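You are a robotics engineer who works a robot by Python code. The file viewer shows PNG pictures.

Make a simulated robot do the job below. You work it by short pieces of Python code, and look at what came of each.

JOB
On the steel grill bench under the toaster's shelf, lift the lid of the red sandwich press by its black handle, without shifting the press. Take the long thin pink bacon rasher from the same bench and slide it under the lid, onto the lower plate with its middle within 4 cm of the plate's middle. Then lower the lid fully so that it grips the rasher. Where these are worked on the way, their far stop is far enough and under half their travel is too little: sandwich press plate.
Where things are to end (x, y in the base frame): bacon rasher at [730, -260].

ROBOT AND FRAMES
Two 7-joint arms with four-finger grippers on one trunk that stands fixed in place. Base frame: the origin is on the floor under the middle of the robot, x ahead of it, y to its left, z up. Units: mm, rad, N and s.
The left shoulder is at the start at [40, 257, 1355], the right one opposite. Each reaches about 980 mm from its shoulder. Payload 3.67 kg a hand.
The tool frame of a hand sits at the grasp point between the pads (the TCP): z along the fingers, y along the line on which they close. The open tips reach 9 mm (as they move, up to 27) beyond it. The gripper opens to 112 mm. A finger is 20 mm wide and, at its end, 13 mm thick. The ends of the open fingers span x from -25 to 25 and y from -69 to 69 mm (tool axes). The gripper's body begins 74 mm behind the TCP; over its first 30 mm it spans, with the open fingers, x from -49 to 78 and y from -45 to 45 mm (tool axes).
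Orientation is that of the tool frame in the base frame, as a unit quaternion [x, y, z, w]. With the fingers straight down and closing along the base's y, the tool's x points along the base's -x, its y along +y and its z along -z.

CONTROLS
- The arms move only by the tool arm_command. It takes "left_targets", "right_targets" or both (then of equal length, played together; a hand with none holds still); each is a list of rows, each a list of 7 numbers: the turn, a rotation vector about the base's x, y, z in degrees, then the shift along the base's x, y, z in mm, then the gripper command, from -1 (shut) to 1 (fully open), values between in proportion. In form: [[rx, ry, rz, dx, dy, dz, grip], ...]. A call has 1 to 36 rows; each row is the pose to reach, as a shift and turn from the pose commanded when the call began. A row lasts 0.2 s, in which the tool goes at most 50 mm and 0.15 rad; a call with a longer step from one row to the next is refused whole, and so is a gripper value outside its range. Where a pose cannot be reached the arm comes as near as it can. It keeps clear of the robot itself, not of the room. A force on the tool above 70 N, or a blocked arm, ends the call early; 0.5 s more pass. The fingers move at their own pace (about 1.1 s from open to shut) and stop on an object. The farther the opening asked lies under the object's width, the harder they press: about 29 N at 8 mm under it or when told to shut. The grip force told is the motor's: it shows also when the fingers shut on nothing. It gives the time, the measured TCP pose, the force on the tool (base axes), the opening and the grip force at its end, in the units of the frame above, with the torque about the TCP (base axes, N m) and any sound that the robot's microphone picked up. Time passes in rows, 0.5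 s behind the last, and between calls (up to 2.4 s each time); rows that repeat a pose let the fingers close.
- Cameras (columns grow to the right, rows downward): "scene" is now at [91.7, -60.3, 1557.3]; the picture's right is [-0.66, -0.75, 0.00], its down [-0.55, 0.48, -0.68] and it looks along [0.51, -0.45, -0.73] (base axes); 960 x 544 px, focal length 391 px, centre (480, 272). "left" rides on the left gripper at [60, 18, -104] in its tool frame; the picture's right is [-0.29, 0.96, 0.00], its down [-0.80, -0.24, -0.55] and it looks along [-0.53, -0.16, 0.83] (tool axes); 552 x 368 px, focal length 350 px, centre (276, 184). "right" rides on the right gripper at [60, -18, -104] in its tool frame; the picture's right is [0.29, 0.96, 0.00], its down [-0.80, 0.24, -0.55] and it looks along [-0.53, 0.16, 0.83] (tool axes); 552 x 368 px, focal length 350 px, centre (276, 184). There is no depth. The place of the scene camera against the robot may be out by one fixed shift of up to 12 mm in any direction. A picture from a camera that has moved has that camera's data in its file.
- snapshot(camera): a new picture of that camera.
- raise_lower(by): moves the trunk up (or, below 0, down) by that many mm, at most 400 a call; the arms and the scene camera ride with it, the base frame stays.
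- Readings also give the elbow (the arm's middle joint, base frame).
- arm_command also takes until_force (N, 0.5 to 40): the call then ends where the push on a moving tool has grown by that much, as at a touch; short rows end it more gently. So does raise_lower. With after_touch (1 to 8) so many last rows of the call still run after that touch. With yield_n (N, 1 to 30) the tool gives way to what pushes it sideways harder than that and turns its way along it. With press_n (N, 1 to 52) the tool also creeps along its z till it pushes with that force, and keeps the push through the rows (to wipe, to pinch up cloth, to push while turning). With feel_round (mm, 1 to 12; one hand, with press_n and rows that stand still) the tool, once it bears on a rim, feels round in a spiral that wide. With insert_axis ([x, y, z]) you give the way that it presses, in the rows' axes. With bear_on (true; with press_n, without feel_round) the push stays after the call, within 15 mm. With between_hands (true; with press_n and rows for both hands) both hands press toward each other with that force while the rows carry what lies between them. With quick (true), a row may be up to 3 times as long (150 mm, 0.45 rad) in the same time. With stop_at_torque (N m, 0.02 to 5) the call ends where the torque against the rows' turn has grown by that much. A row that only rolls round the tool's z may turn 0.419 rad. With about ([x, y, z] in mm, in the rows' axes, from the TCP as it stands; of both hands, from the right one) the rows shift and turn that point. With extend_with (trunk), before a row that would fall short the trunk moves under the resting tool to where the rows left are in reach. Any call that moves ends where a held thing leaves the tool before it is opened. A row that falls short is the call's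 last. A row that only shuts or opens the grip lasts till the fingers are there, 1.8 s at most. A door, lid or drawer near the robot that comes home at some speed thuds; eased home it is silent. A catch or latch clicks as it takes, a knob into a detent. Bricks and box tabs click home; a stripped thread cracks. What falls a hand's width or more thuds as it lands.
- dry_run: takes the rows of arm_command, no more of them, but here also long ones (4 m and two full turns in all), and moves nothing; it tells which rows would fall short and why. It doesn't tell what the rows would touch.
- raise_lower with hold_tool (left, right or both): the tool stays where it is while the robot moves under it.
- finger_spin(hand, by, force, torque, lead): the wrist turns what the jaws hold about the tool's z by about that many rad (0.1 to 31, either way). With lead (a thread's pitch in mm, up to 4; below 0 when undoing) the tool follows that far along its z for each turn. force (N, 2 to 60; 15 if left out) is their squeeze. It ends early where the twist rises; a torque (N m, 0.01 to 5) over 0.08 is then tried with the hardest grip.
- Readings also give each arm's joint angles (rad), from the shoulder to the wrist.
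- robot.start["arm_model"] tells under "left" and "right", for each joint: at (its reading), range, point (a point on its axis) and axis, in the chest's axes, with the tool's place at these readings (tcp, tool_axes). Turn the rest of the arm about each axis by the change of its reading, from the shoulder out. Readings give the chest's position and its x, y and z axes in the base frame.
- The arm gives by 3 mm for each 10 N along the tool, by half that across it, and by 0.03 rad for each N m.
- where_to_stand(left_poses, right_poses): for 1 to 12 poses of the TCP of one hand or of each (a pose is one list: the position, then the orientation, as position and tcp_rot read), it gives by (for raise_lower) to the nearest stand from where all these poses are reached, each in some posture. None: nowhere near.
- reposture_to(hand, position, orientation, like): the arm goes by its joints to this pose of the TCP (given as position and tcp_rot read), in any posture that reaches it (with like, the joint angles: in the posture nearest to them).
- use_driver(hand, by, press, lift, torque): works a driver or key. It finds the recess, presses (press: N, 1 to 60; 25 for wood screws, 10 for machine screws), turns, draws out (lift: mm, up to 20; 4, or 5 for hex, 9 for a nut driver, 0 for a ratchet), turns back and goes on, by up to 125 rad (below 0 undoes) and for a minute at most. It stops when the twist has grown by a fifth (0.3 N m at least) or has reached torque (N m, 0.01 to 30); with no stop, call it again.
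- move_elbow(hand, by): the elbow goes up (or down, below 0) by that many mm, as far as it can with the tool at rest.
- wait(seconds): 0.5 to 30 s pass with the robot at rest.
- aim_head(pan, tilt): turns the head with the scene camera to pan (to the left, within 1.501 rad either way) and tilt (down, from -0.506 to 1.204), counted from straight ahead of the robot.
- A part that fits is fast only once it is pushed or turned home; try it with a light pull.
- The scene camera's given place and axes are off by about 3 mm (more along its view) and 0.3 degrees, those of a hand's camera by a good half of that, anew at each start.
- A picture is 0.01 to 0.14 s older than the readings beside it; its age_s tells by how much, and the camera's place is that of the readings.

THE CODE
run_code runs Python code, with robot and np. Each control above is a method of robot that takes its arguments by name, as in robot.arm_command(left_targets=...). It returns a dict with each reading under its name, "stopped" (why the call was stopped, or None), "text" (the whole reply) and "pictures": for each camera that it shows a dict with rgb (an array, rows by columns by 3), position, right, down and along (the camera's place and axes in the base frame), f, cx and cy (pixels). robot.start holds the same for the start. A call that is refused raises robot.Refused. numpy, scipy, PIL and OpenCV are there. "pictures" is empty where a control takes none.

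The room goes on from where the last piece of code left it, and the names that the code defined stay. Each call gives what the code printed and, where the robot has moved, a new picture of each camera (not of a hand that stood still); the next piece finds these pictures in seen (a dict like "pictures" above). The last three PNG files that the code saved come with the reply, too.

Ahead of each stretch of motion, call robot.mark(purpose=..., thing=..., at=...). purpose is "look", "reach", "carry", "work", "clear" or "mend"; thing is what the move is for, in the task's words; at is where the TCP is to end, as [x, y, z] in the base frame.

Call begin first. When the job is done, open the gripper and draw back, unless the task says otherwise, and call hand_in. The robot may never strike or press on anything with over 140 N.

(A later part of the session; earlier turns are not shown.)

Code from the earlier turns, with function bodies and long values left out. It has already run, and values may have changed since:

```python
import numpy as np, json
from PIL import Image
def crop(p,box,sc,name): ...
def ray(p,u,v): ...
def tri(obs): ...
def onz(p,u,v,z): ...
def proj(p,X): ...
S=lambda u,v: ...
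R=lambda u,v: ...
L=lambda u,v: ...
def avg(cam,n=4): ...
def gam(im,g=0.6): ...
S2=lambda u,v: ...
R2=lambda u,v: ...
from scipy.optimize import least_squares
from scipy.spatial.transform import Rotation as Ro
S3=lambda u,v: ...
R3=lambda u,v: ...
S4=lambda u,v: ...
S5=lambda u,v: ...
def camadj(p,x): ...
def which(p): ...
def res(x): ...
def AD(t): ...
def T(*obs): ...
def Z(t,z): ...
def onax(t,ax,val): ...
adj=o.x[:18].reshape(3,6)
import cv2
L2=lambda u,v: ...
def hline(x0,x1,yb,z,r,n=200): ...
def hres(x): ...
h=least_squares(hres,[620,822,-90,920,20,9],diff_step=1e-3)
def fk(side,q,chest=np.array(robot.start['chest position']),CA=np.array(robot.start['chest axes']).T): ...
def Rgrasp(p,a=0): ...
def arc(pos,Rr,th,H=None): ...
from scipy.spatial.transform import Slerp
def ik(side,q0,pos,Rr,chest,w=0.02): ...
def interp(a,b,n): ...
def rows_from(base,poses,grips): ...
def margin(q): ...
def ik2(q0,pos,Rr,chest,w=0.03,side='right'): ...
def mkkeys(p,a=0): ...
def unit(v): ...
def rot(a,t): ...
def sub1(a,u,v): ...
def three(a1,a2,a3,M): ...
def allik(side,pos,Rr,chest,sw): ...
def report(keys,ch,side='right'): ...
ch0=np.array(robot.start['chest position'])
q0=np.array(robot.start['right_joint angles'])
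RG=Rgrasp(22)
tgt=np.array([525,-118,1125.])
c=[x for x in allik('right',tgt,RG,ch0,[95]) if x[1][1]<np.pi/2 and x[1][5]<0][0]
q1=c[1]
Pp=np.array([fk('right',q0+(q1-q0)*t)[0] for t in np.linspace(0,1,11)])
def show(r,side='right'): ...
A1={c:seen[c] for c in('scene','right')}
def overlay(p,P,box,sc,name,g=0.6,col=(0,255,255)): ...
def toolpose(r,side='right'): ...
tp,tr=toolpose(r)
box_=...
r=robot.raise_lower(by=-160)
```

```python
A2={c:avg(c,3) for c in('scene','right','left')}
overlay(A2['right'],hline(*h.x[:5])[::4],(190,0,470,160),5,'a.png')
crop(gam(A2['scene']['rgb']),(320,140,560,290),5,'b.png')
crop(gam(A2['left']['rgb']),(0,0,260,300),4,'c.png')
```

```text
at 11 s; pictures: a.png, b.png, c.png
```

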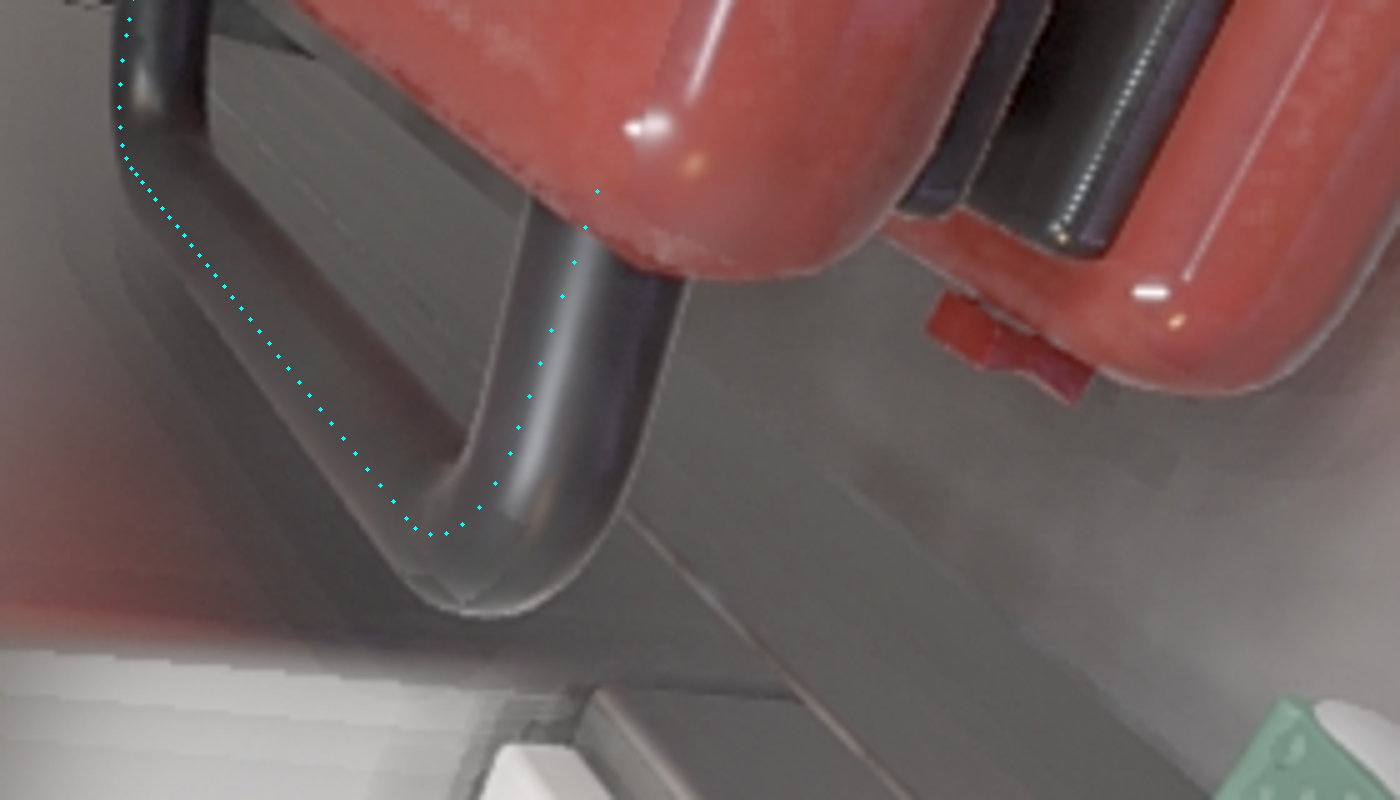

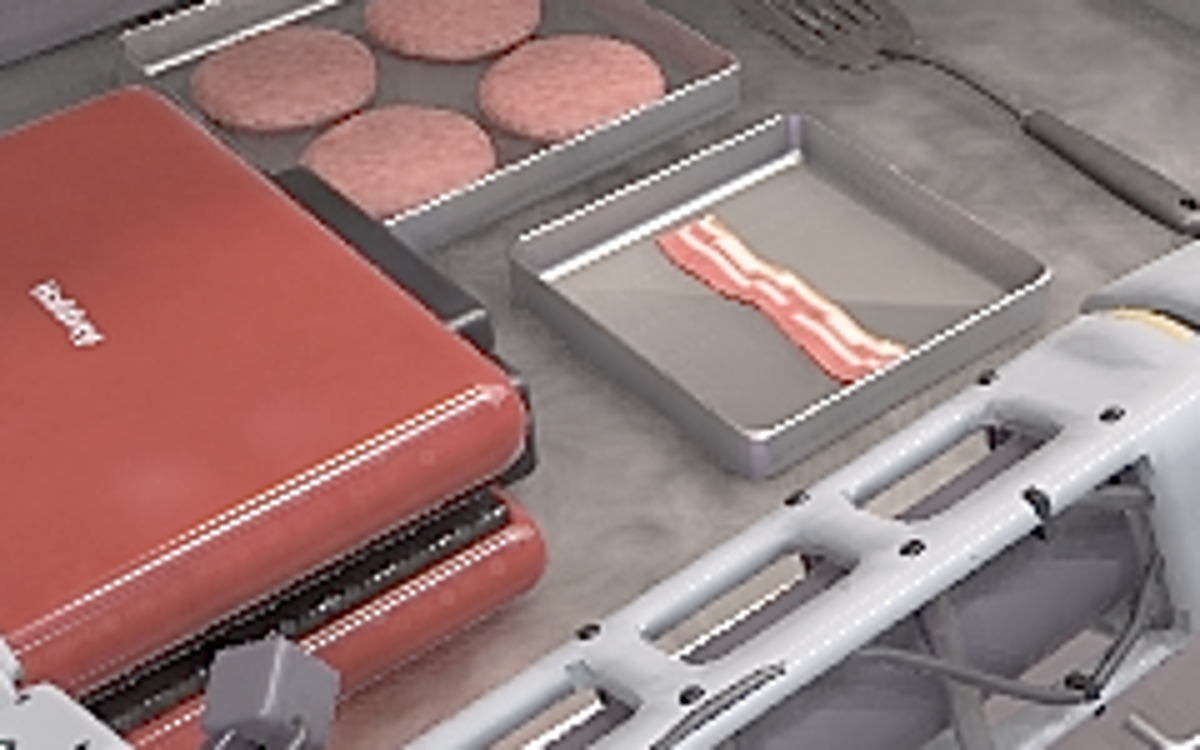

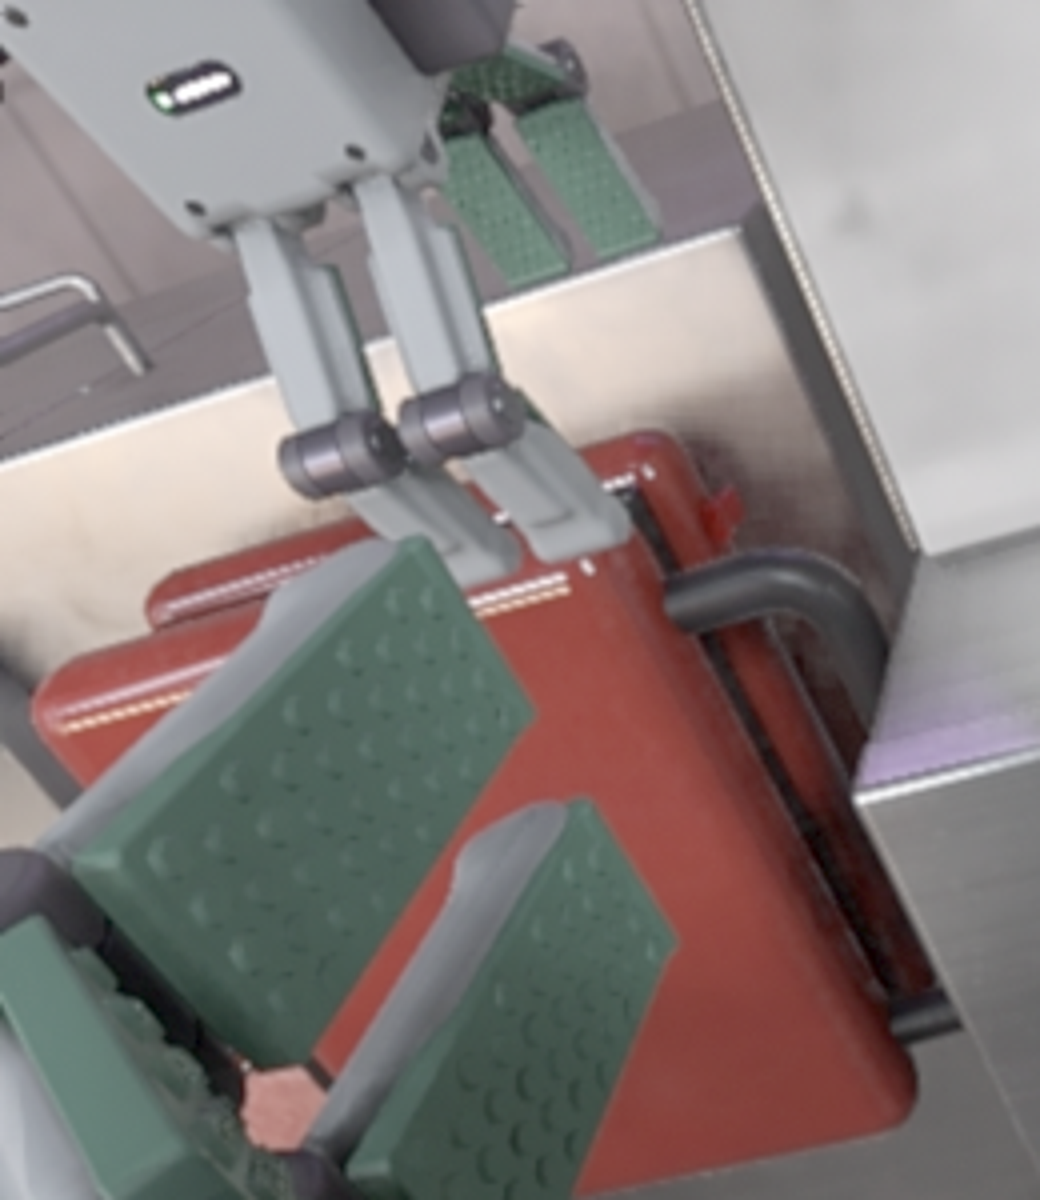

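```python
Ra=lambda u,v:(A1['right'],300+u/5,v/5)
Rb=lambda u,v:(A2['right'],190+u/5,v/5)
Lb=lambda u,v:(A2['left'],u/4,v/4)
e2=[Ra(202,68),Ra(168,170),Ra(160,250),Ra(180,320),Ra(300,422),Ra(450,540),Ra(600,662),Ra(690,697),Ra(800,668),Ra(865,590),Ra(945,462),
Ra(274,102),Ra(242,200),Ra(240,265),Ra(400,385),Ra(550,490),Ra(680,585),Ra(735,570),Ra(780,480),Ra(822,400),
Rb(112,50),Rb(115,160),Rb(200,305),Rb(300,437),Rb(400,572),Rb(490,617),Rb(580,570),Rb(635,470),Rb(660,385),Rb(688,290),
Rb(212,20),Rb(208,130),Rb(300,245),Rb(400,360),Rb(478,410),Rb(500,320),Rb(526,205),
Lb(665,578),Lb(730,557),Lb(790,550),Lb(850,575),Lb(880,625),Lb(690,633),Lb(760,613),Lb(810,640),Lb(840,700),Lb(890,1003),Lb(900,1043)]
RR=[ray(*t) for t in e2]
h2=least_squares(hres,h.x,diff_step=1e-3); print(h2.x.round(1),np.abs(h2.fun).max().round(1),h2.fun.std().round(2))
print('root inner',tri([Ra(822,397),Rb(528,198)]),'root outer',tri([Ra(947,460),Rb(690,280)]))
print('switch',tri([Ra(1168,540),Rb(1075,404),Lb(735,490)]),tri([Ra(1105,517),Rb(980,370)]))
print('board corner',tri([Rb(510,745),Lb(925,556)]))
print('lid glint',tri([Ra(1040,380),Rb(645,127),Lb(587,567)]))
for y in(-140,-143,-146): print([ (o_+d*(y-o_[1])/d[1]).round(1) for o_,d in (ray(*Lb(667,605)),ray(*Lb(690,632)))])
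def onplane(t,ax,val):
    o_,d=ray(*t); return (o_+d*(val-o_[ax])/d[ax]).round(1)
print('root on z',onplane(Lb(666,605),2,h2.x[3]+7),onplane(Lb(692,633),2,h2.x[3]),onplane(Lb(666,578),2,h2.x[3]))
print('plate corners at x=600', onplane(Rb(1105,250),0,600),onplane(Rb(1060,232),0,600),onplane(Rb(950,212),0,600),onplane(Rb(900,208),0,600))
```

```text
[625.1 834.5 -91.3 906.3  19.9  10.3] 3.2 1.55
root inner (array([ 635.4, -137.6,  914.5]), [0.5, 0.5]) root outer (array([ 620.8, -135.6,  897.9]), [0.4, 0.4])
switch (array([ 612.7, -132.6,  839.7]), [1.2, 0.9, 0.5]) (array([ 620.4, -132.3,  849.4]), [0.2, 0.2])
board corner (array([638.1, -59.5, 888.2]), [0.6, 0.6])
lid glint (array([ 593.9, -154.8,  928.2]), [1.6, 1.4, 1.0])
[array([ 615.9, -140. ,  922.3]), array([ 630.2, -140. ,  916.5])]
[array([ 618.5, -143. ,  916.2]), array([ 632.9, -143. ,  910.3])]
[array([ 621., -146.,  910.]), array([ 635.6, -146. ,  904.1])]
root on z [ 619.5 -144.7  913.3] [ 635.2 -144.5  906.3] [ 612.9 -143.4  906.3]
plate corners at x=600 [ 600.  -153.1  858.6] [ 600.  -153.7  866.2] [ 600.  -152.8  882.4] [ 600.  -151.9  889.1]
at 11 s; pictures: none, as the robot has not moved
```

```python
from scipy.interpolate import PchipInterpolator
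from scipy.spatial.transform import RotationSpline
def gcmd(w): return float(np.clip(2*w/112-1,-1,1))
def path(base,keys,vmax=35,wmax=0.12,ease=True,nmin=3):
    K=[base]+list(keys)
    seg=[max(np.linalg.norm(np.array(b[0])-a[0])/vmax,(b[1]*a[1].inv()).magnitude()/wmax,1e-3) for a,b in zip(K,K[1:])]
    tk=np.r_[0,np.cumsum(seg)]
    f=PchipInterpolator(tk,np.array([k[0] for k in K],float)); sl=Slerp(tk,Ro.concatenate([k[1] for k in K]))
    n=max(nmin,int(np.ceil(tk[-1]))+(2 if ease else 0))
    w=np.ones(n)
    if ease and n>=5: w[0]=w[-1]=.35; w[1]=w[-2]=.75
    t=np.minimum(np.cumsum(w)/w.sum()*tk[-1],tk[-1])
    return [(f(x),sl(x)) for x in t]
cur=toolpose(r)
G=np.array([617,-108.5,913.]); zG=RG.apply([0,0,1])
ps=path(cur,[(G-72*zG,RG),(G,RG)],vmax=16)
rows=rows_from(cur,ps,gcmd(50)); print(len(rows),robot.dry_run(right_targets=rows)['text'][:200])
r=robot.arm_command(right_targets=rows); show(r)
```

```text
9 every row is in reach
{'stopped': None, 't': 12.8, 'right_position': [616.5, -107.4, 913.4], 'right_tcp_rot': [-0.586, 0.587, -0.394, 0.395], 'right_ft_force': [0.0, -0.7, 0.0], 'right_ft_torque': [-0.04, -0.02, 0.0], 'right_grip_width': 50.1, 'right_grasp_force': 0.0, 'right_joint angles': [1.199, 0.782, -1.691, 2.073, -0.08, -1.295, 0.108], 'right_elbow': [291.2, -478.2, 1090.9], "right joints allow a turn about the tool's z of": [4.189, -3.84], 'trunk travel left (down, up)': [-315.0, 199.0]}
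   right joints allow a turn about the tool's z of: [4.189, -3.84]
at 13 s; pictures: scene, right
```

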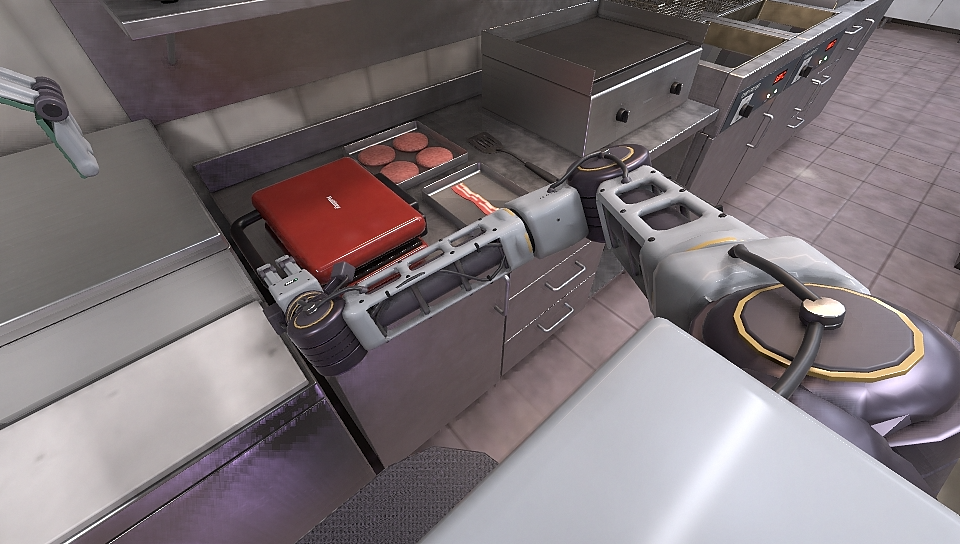

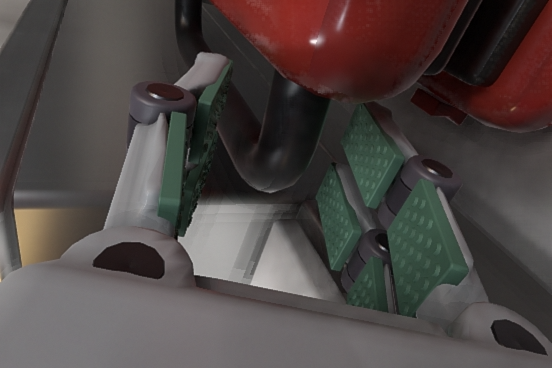

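```python
A3={'right':avg('right',2),'left':avg('left',2)}
tp,tr=toolpose(r)
Pp=list(hline(*h2.x[:5])[::4])+[tp+tr.apply([x,y,z]) for x in(25,5,-5,-25) for y in(-25,25) for z in(0,10,20,25)]
overlay(A3['right'],Pp,(120,0,480,300),4,'a.png')
crop(gam(A3['left']['rgb']),(90,60,260,230),6,'b.png')
def intool(p,u,v,tp,tr,ax,val):
    o_,d=ray(p,u,v); o_=tr.inv().apply(o_-tp); d=tr.inv().apply(d); return (o_+d*(val-o_[ax])/d[ax]).round(1)
print(intool(A3['right'],361,104,tp,tr,1,25),intool(A3['right'],342,142,tp,tr,1,25),intool(A3['right'],331,163,tp,tr,1,25),intool(A3['right'],317,192,tp,tr,1,25),intool(A3['right'],403,160,tp,tr,1,25))
```

```text
[24.6 25.  17.1] [ 7.7 25.  18.9] [-3.3 25.  20.6] [-19.4  25.   21.8] [ 27.7  25.  -28.7]
at 13 s; pictures: a.png, b.png
```

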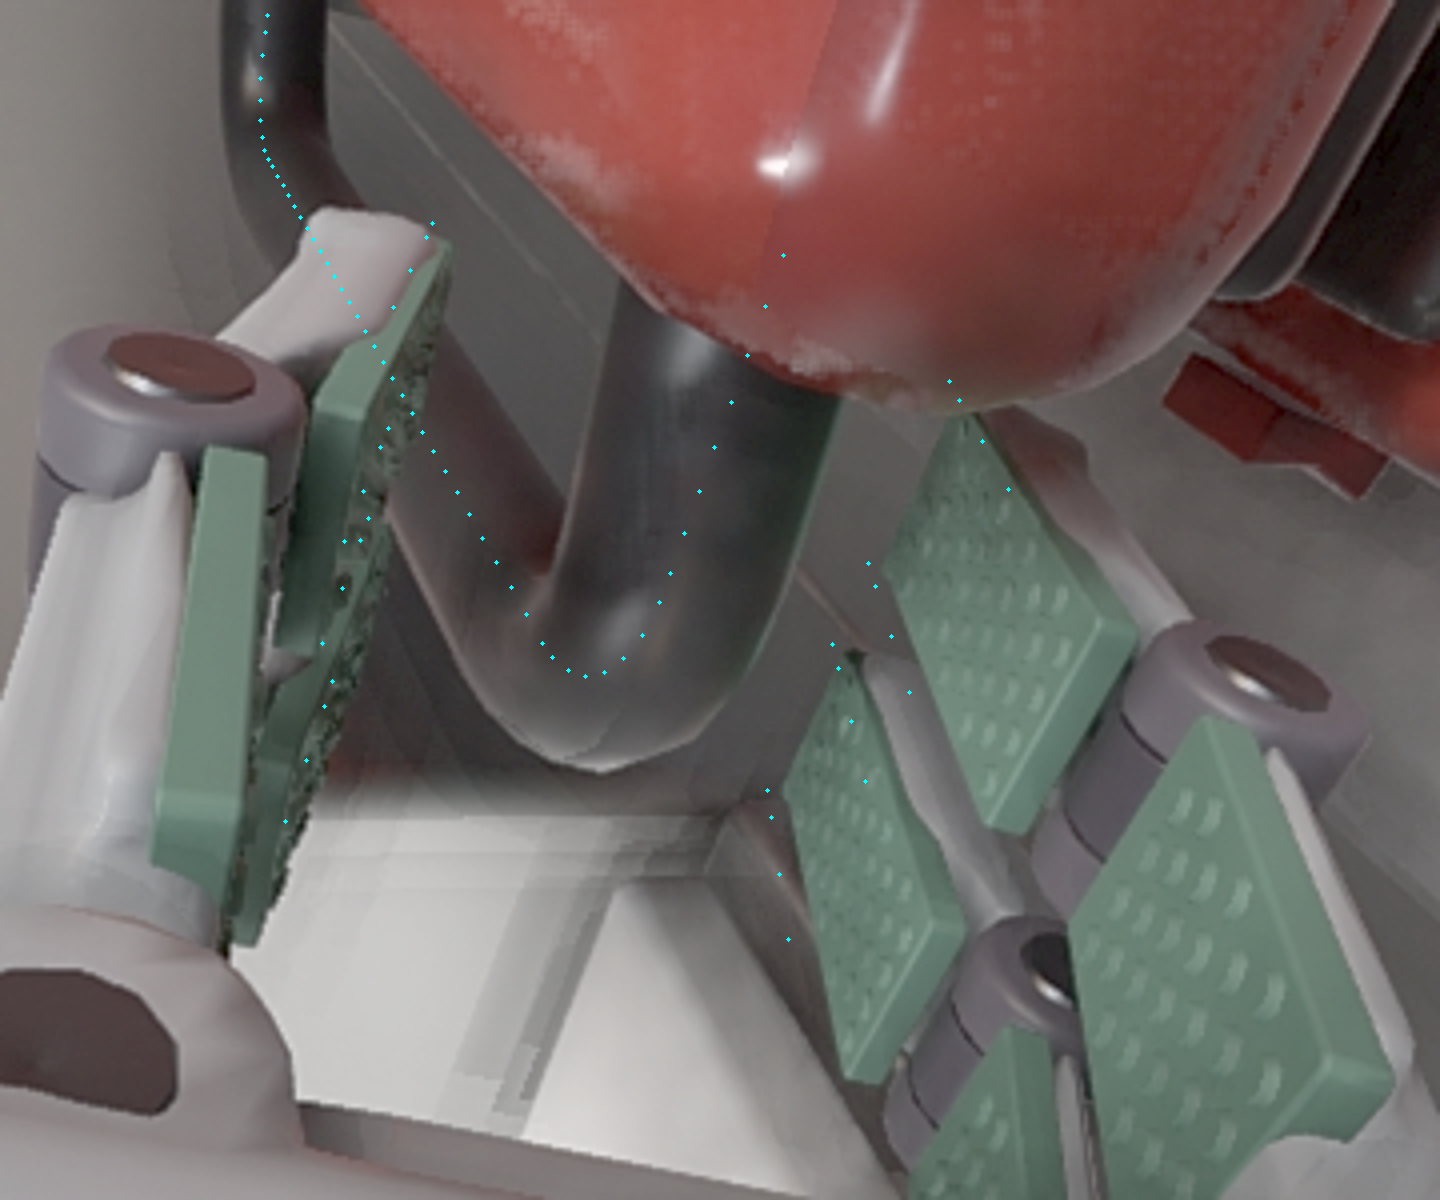

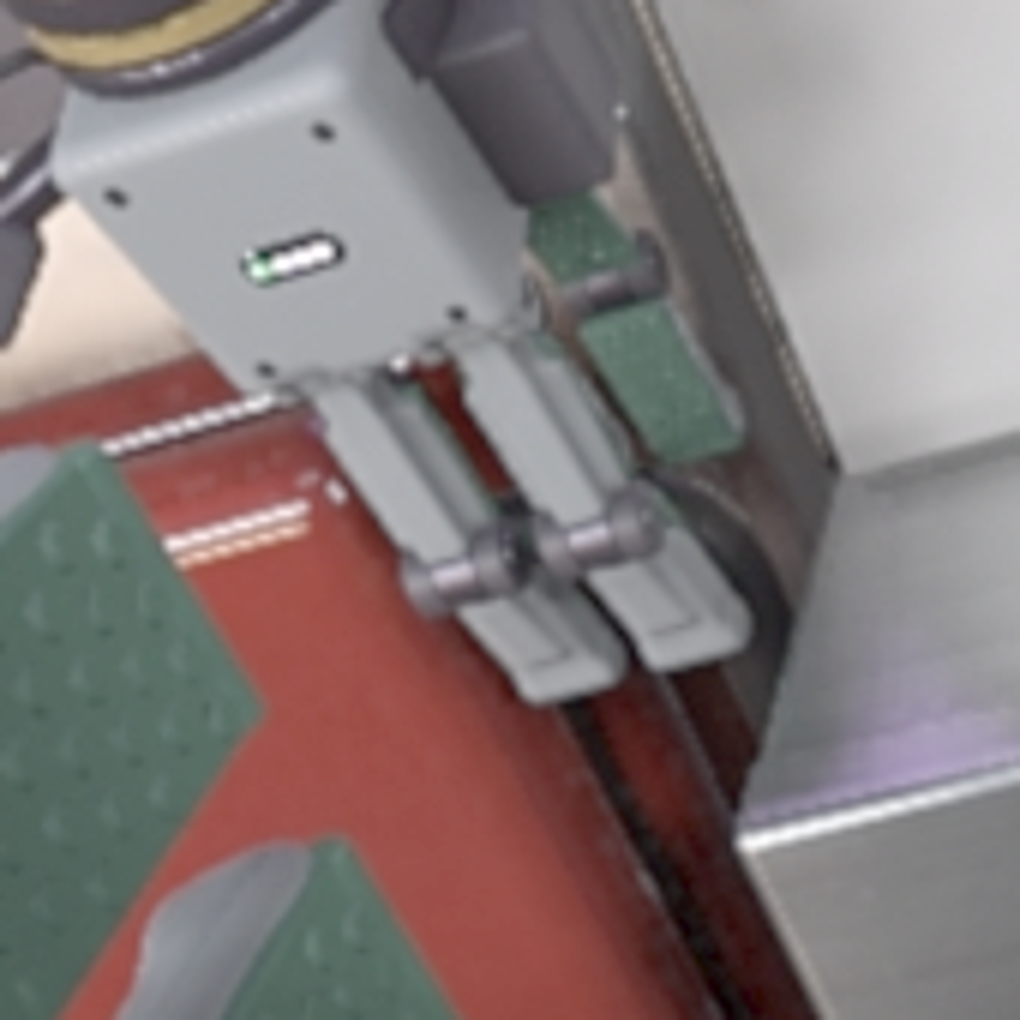

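```python
cur=toolpose(r)
ps=[(cur[0]+3*zG,cur[1])]*3
GR=gcmd(18)
r=robot.arm_command(right_targets=rows_from(cur,ps,GR)); show(r)
```

```text
{'stopped': None, 't': 14.1, 'right_position': [618.9, -108.9, 912.9], 'right_tcp_rot': [-0.58, 0.588, -0.395, 0.402], 'right_ft_force': [-2.2, 0.2, 2.8], 'right_mean force': [-0.84, -0.36, 1.12], 'right_ft_torque': [0.34, -0.37, -0.05], 'right_grip_width': 26.1, 'right_grasp_force': 23.0, 'right_joint angles': [1.194, 0.78, -1.688, 2.066, -0.094, -1.288, 0.122], 'right_elbow': [291.4, -480.2, 1086.5], "right joints allow a turn about the tool's z of": [4.189, -3.84], 'trunk travel left (down, up)': [-315.0, 199.0]}
   right joints allow a turn about the tool's z of: [4.189, -3.84]
at 14 s; pictures: scene, right
```

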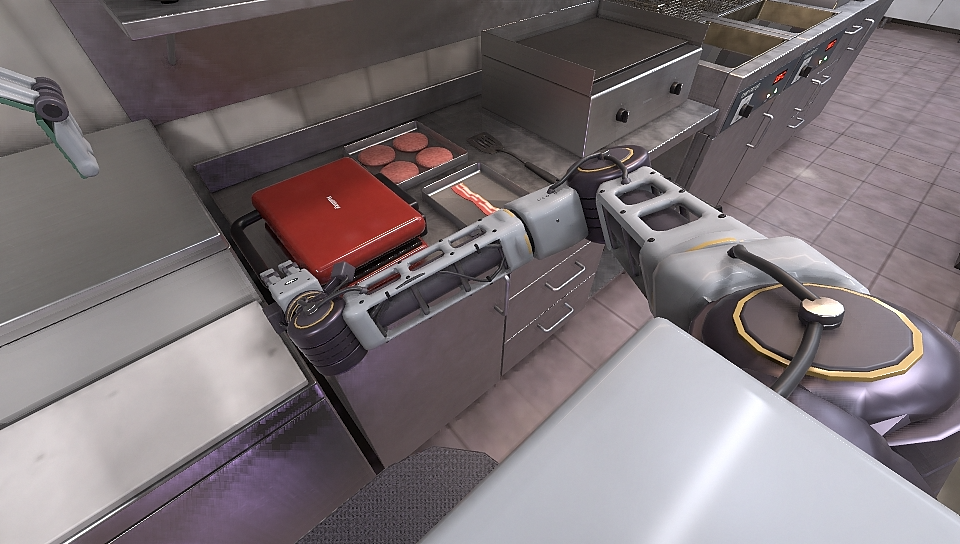

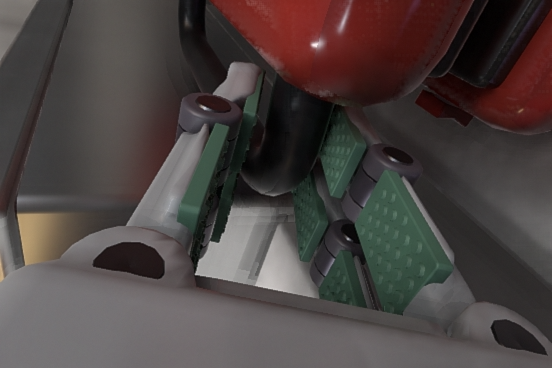

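```python
HG=np.array([0,-381,880.])
C0=(cur[0]+3*zG,cur[1])   # commanded pose at the grasp
robot.mark(purpose='work',thing='lid of the sandwich press',at=[float(v) for v in arc(*C0,100)[0].round()])
LOG=[]
def lidstate(r,th):
    Q=Ro.from_euler('x',th,degrees=True); F=Q.inv().apply(r['right_ft_force']); Tq=Q.inv().apply(r['right_ft_torque'])
    tp,tr=toolpose(r); a=(tr*C0[1].inv()).as_rotvec(degrees=True)
    print('theta',th,'F lid frame (x, radial, tang)',F.round(1),'torque',Tq.round(2),'turn',a.round(1),'pos',tp,'w',r['right_grip_width'],r['stopped']); LOG.append((th,tp,tr,F,Tq))
ths=[1.5,4.5,8.5,12.5,16,18]
r=robot.arm_command(right_targets=rows_from(C0,[arc(*C0,t) for t in ths],GR)); show(r); lidstate(r,18)
CC=arc(*C0,18)
```

```text
{'stopped': None, 't': 15.8, 'right_position': [618.8, -128.0, 994.3], 'right_tcp_rot': [-0.514, 0.641, -0.296, 0.487], 'right_ft_force': [-2.7, 6.6, -4.0], 'right_ft_torque': [0.26, -0.3, 0.03], 'right_grip_width': 26.1, 'right_grasp_force': 28.5, 'right_joint angles': [1.232, 0.951, -1.543, 2.204, 0.045, -1.133, 0.272], 'right_elbow': [258.2, -523.2, 1115.8], "right joints allow a turn about the tool's z of": [4.014, -4.014], 'trunk travel left (down, up)': [-315.0, 199.0]}
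   right joints allow a turn about the tool's z of: [4.014, -4.014]
theta 18 F lid frame (x, radial, tang) [-2.7  5.  -5.8] torque [ 0.26 -0.28  0.12] turn [18.6 -0.4  0.1] pos [ 618.8 -128.   994.3] w 26.1 None
at 16 s; pictures: scene, right
```

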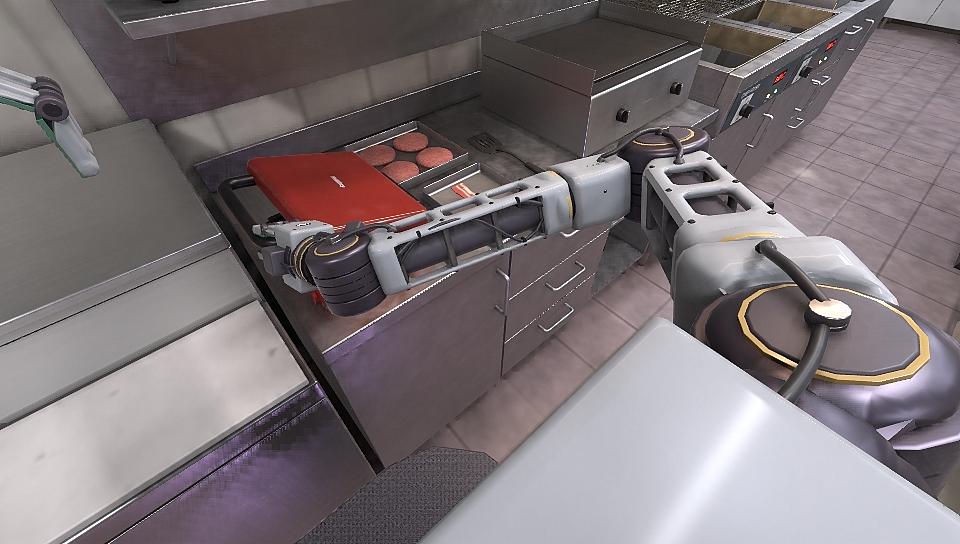

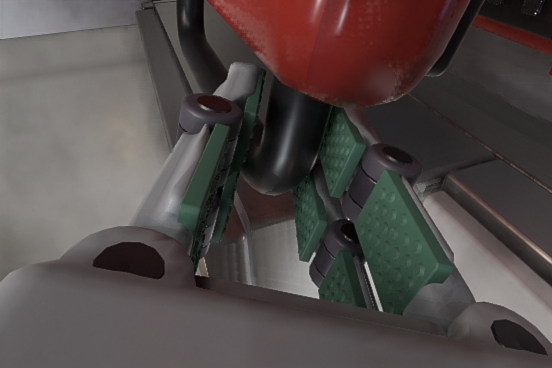

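```python
HG=np.array([0,-381,888.])
def arcrows(CC,th0,ths,corr=(0,0,0)):
    out=[]
    for i,t in enumerate(ths):
        k=min(1,(i+1)/3); p,rr=arc(CC[0],CC[1],t-th0)
        out.append((p+Ro.from_euler('x',t,degrees=True).apply(np.array(corr,float)*k),rr))
    return out
ps=arcrows(CC,18,[20,24,29,34,39,43,45],corr=(-0.3,1.5,0))
r=robot.arm_command(right_targets=rows_from(CC,ps,GR)); CC=ps[-1]; print(CC[0]); lidstate(r,45); print(r['right_joint angles'],r['right_elbow'])
```

```text
[ 618.98155156 -205.6657064  1098.21972922]
theta 45 F lid frame (x, radial, tang) [-4.1  9.6 -3.5] torque [ 0.38 -0.18  0.04] turn [45.5 -0.4  0.3] pos [ 615.6 -200.2 1098.5] w 25.5 None
[1.265, 1.274, -1.349, 2.3, 0.265, -0.77, 0.552] [166.8, -582.2, 1159.6]
at 18 s; pictures: scene, right
```

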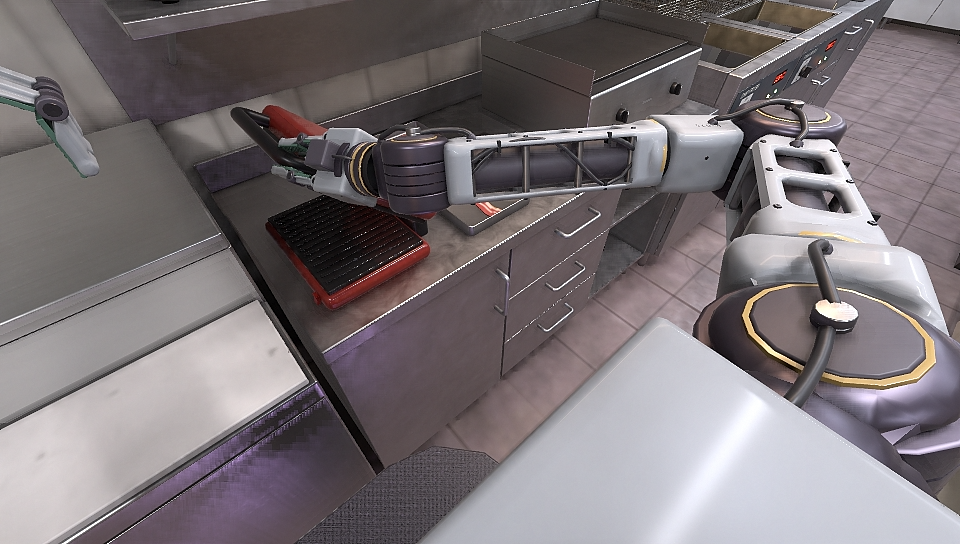

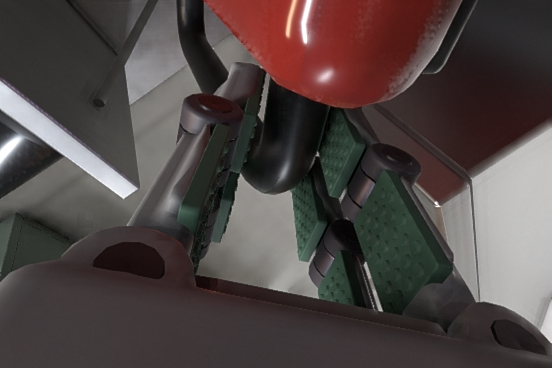

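```python
A4={'scene':avg('scene',3),'left':avg('left',2)}
a=gam(A2['scene']['rgb']);b=gam(A4['scene']['rgb'])
crop(np.vstack([a[225:275,380:450],b[225:275,380:450]]),(0,0,70,100),10,'a.png')
crop(b,(250,180,450,320),7,'b.png')
crop(gam(A4['left']['rgb']),(0,60,280,330),4,'c.png')
```

```text
at 18 s; pictures: a.png, b.png, c.png
```

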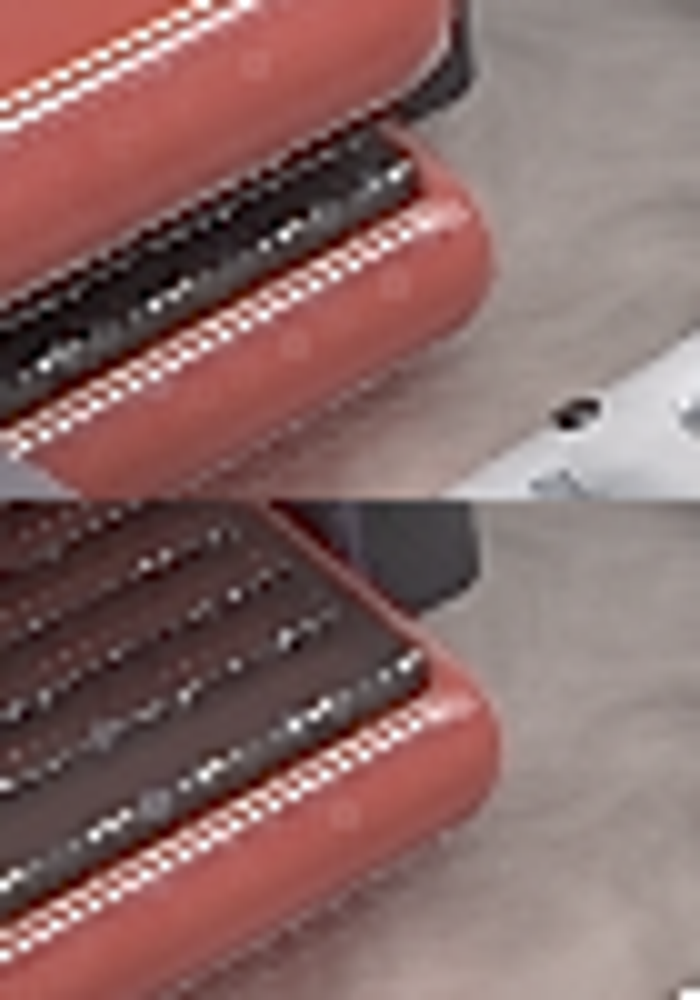

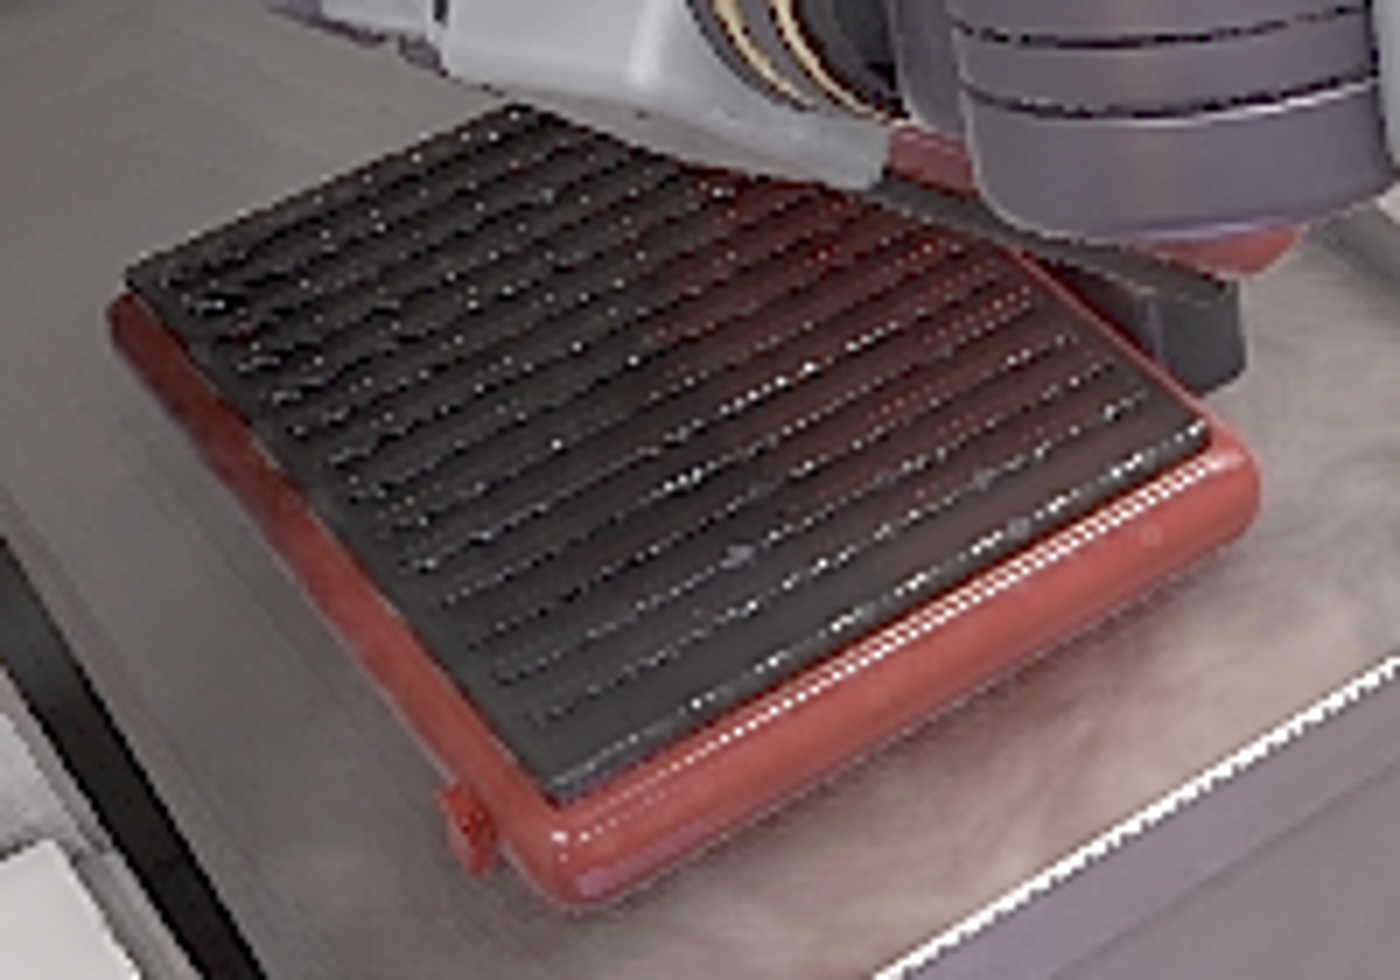

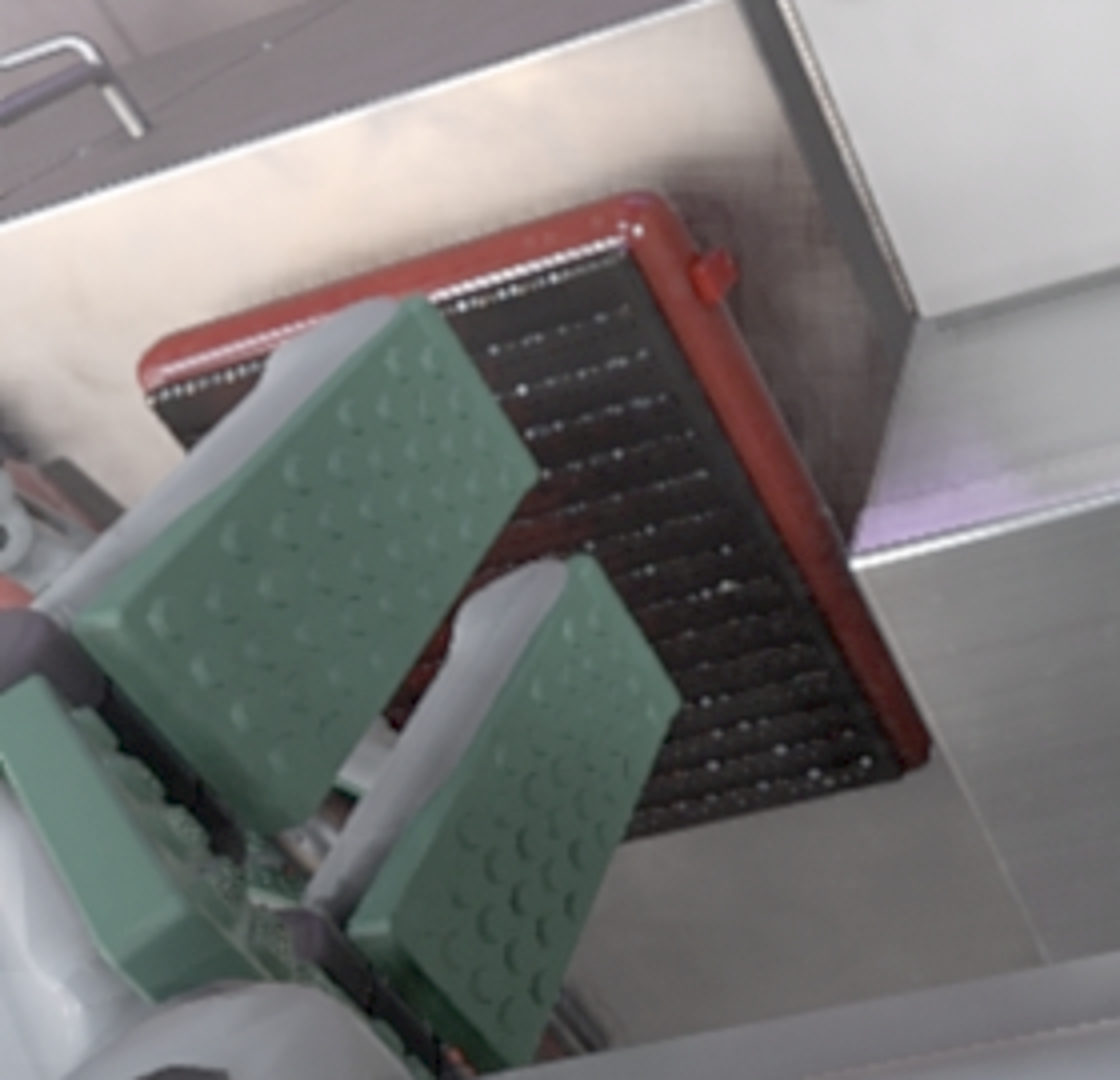

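```python
Sc=lambda u,v:(camadj(A4['scene'],adj[0]),250+u/7,180+v/7)
Lc=lambda u,v:(A4['left'],u/4,60+v/4)
print(tri([Sc(550,790),Lc(625,252)]),tri([Sc(1205,425),Lc(150,402)]),tri([Sc(124,272),Lc(900,775)]))
for z in(862,868):
    c4=np.array([onz(*Sc(*uv),z) for uv in((550,790),(1205,425),(522,103),(124,272))]); print(c4,c4.mean(0))
    print(np.array([onz(*Lc(*uv),z) for uv in((625,252),(150,402),(900,775))]))
print('bench edge',onz(*Sc(880,978),818),onz(*Sc(1398,658),818),onz(*Lc(0,222),818),onz(*Lc(735,2),818))
```

```text
(array([ 590.1, -155.6,  876.4]), [0.2, 0.2]) (array([ 592.6, -353.2,  878.7]), [0.8, 0.8]) (array([ 854.9, -153.4,  878.6]), [0.6, 0.6])
[[ 604.2 -158.4  862. ]
 [ 608.1 -361.9  862. ]
 [ 880.6 -285.7  862. ]
 [ 878.8 -155.9  862. ]] [ 742.925 -240.475  862.   ]
[[ 594.5 -162.3  862. ]
 [ 598.4 -369.5  862. ]
 [ 870.3 -162.   862. ]]
[[ 598.4 -157.3  868. ]
 [ 602.2 -358.5  868. ]
 [ 871.7 -283.2  868. ]
 [ 869.9 -154.8  868. ]] [ 735.55 -238.45  868.  ]
[[ 592.6 -159.4  868. ]
 [ 596.4 -364.   868. ]
 [ 864.9 -159.2  868. ]]
bench edge [ 532.9 -201.   818. ] [ 534.1 -370.7  818. ] [ 526.3 -413.6  818. ] [531.9 -99.9 818. ]
at 18 s; pictures: none, as the robot has not moved
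```

```python
HG=np.array([0,-378,894.5])
ps=arcrows(CC,45,[47,51,55,60,65,70,75,78],corr=(-2.5,4.3,0))
r=robot.arm_command(right_targets=rows_from(CC,ps,GR),until_force=6); print(ps[-1][0]); show(r); lidstate(r,78)
if r['stopped'] is None: CC=ps[-1]
```

```text
[ 616.48155156 -343.52799657 1163.41975905]
{'stopped': "stopped in row 4 (right hand): the force on the tool changed by as much as was asked; the commanded pose now lies on the row's line, as far along as the tool got", 't': 20.2, 'right_position': [616.7, -236.5, 1125.9], 'right_tcp_rot': [-0.335, 0.701, -0.084, 0.624], 'right_ft_force': [0.2, 3.6, -0.1], 'right_ft_torque': [0.24, -0.3, -0.33], 'right_grip_width': 25.1, 'right_grasp_force': 26.4, 'right_joint angles': [1.251, 1.388, -1.286, 2.302, 0.311, -0.63, 0.675], 'right_elbow': [135.5, -596.3, 1171.3], "right joints allow a turn about the tool's z of": [4.014, -3.84], 'trunk travel left (down, up)': [-313.0, 201.0]}
   right joints allow a turn about the tool's z of: [4.014, -3.84]
   stopped in row 4 (right hand): the force on the tool changed by as much as was asked; the commanded pose now lies on the row's line, as far along as the tool got
theta 78 F lid frame (x, radial, tang) [ 0.2  0.7 -3.5] torque [ 0.24 -0.39  0.22] turn [54.8 -0.8 -0.2] pos [ 616.7 -236.5 1125.9] w 25.1 stopped in row 4 (right hand): the force on the tool changed by as much as was asked; the commanded pose now lies on the row's line, as far along as the tool got
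at 20 s; pictures: scene, right
```

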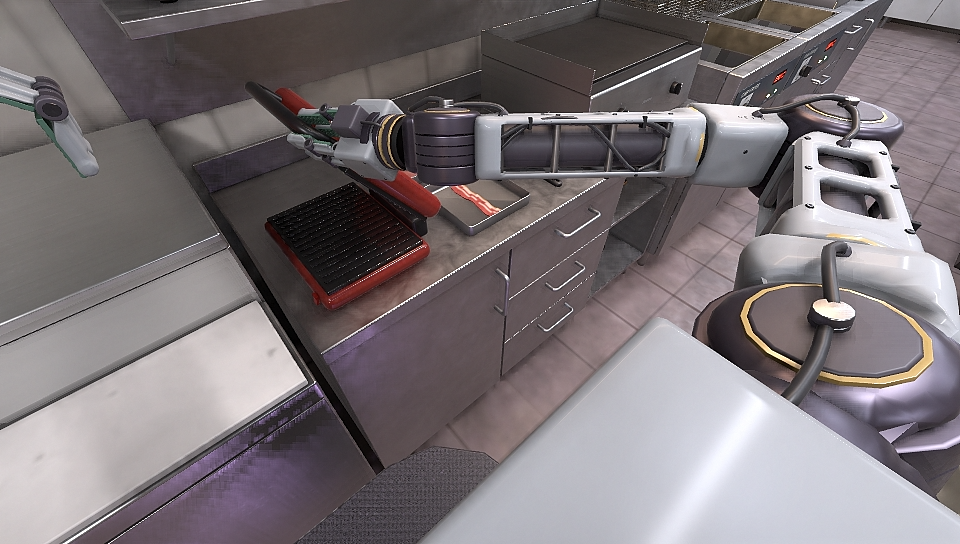

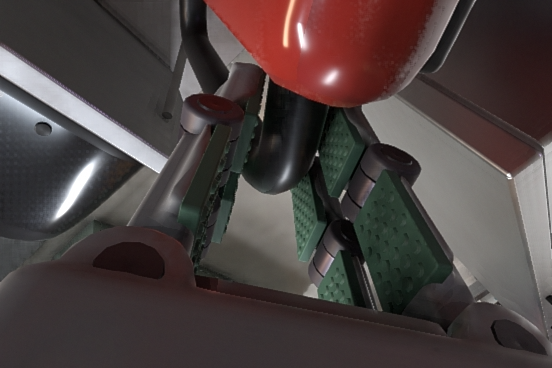

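```python
def lidang(r): return float((toolpose(r)[1]*C0[1].inv()).as_rotvec(degrees=True)[0])-0.45
th=lidang(r); CC=toolpose(r)
ps=arcrows(CC,th,[58,63,68,73,78,83,88],corr=(0,0.6,0))
r=robot.arm_command(right_targets=rows_from(CC,ps,GR),until_force=6.5); print(ps[-1][0]); lidstate(r,lidang(r)); print(r['right_joint angles'])
```

```text
[ 616.7        -388.29360587 1166.13804533]
theta 72.39965553577808 F lid frame (x, radial, tang) [-4.   0.8 -1.8] torque [ 0.15 -0.2   0.14] turn [72.8 -1.2 -0.3] pos [ 616.2 -312.1 1162.4] w 24.8 stopped in row 5 (right hand): the force on the tool changed by as much as was asked; the commanded pose now lies on the row's line, as far along as the tool got
[1.211, 1.574, -1.225, 2.238, 0.262, -0.319, 1.033]
at 24 s; pictures: scene, right
```

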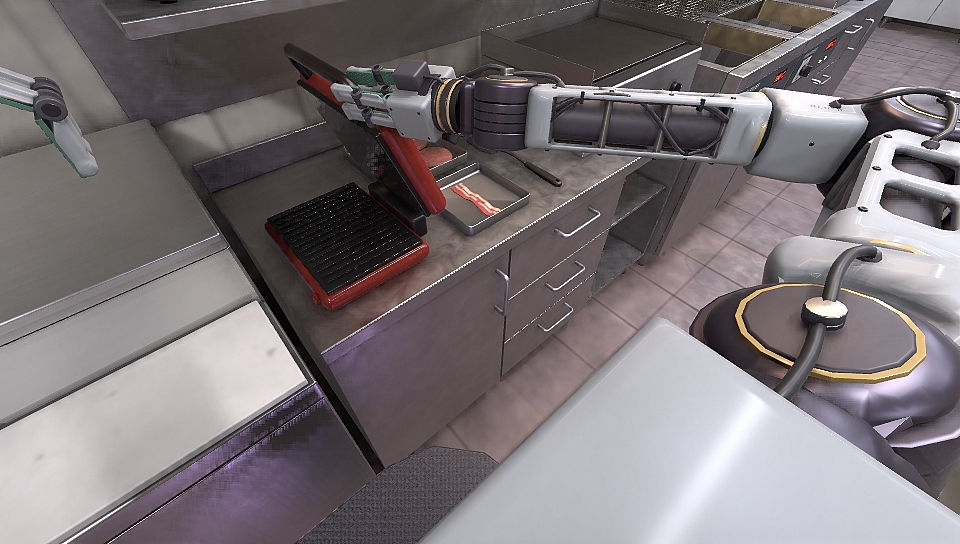

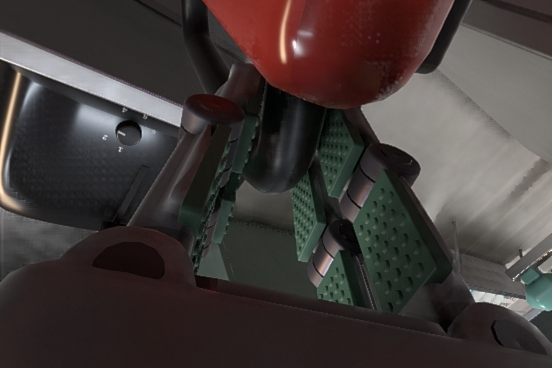

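```python
th=lidang(r); CC=toolpose(r)
ps=arcrows(CC,th,[74,76,79,83,88,93,98,103,108,113],corr=(-1.5,0.3,0))
ps=[(p+np.array([-0.02*max(0,CC[0][1]-p[1]),0,0]),q_) for p,q_ in ps]
r=robot.arm_command(right_targets=rows_from(CC,ps,GR),until_force=7); lidstate(r,lidang(r)); print(r['right_joint angles']); show(r)
```

```text
theta 79.59703436434337 F lid frame (x, radial, tang) [ 0.2 -2.2 -0.8] torque [ 0.05 -0.18  0.05] turn [80.  -1.4 -0.1] pos [ 617.5 -346.6 1170.7] w 24.8 stopped in row 4 (right hand): the force on the tool changed by as much as was asked; the commanded pose now lies on the row's line, as far along as the tool got
[1.244, 1.635, -1.274, 2.197, 0.054, -0.199, 1.354]
{'stopped': "stopped in row 4 (right hand): the force on the tool changed by as much as was asked; the commanded pose now lies on the row's line, as far along as the tool got", 't': 26.5, 'right_position': [617.5, -346.6, 1170.7], 'right_tcp_rot': [-0.19, 0.699, 0.069, 0.686], 'right_ft_force': [0.2, 0.4, -2.3], 'right_ft_torque': [0.05, -0.08, -0.17], 'right_grip_width': 24.8, 'right_grasp_force': 25.2, 'right_joint angles': [1.244, 1.635, -1.274, 2.197, 0.054, -0.199, 1.354], 'right_elbow': [50.0, -606.8, 1198.9], "right joints allow a turn about the tool's z of": [1.745, -6.109], 'trunk travel left (down, up)': [-313.0, 201.0]}
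   right joints allow a turn about the tool's z of: [1.745, -6.109]
   stopped in row 4 (right hand): the force on the tool changed by as much as was asked; the commanded pose now lies on the row's line, as far along as the tool got
at 27 s; pictures: scene, right
```

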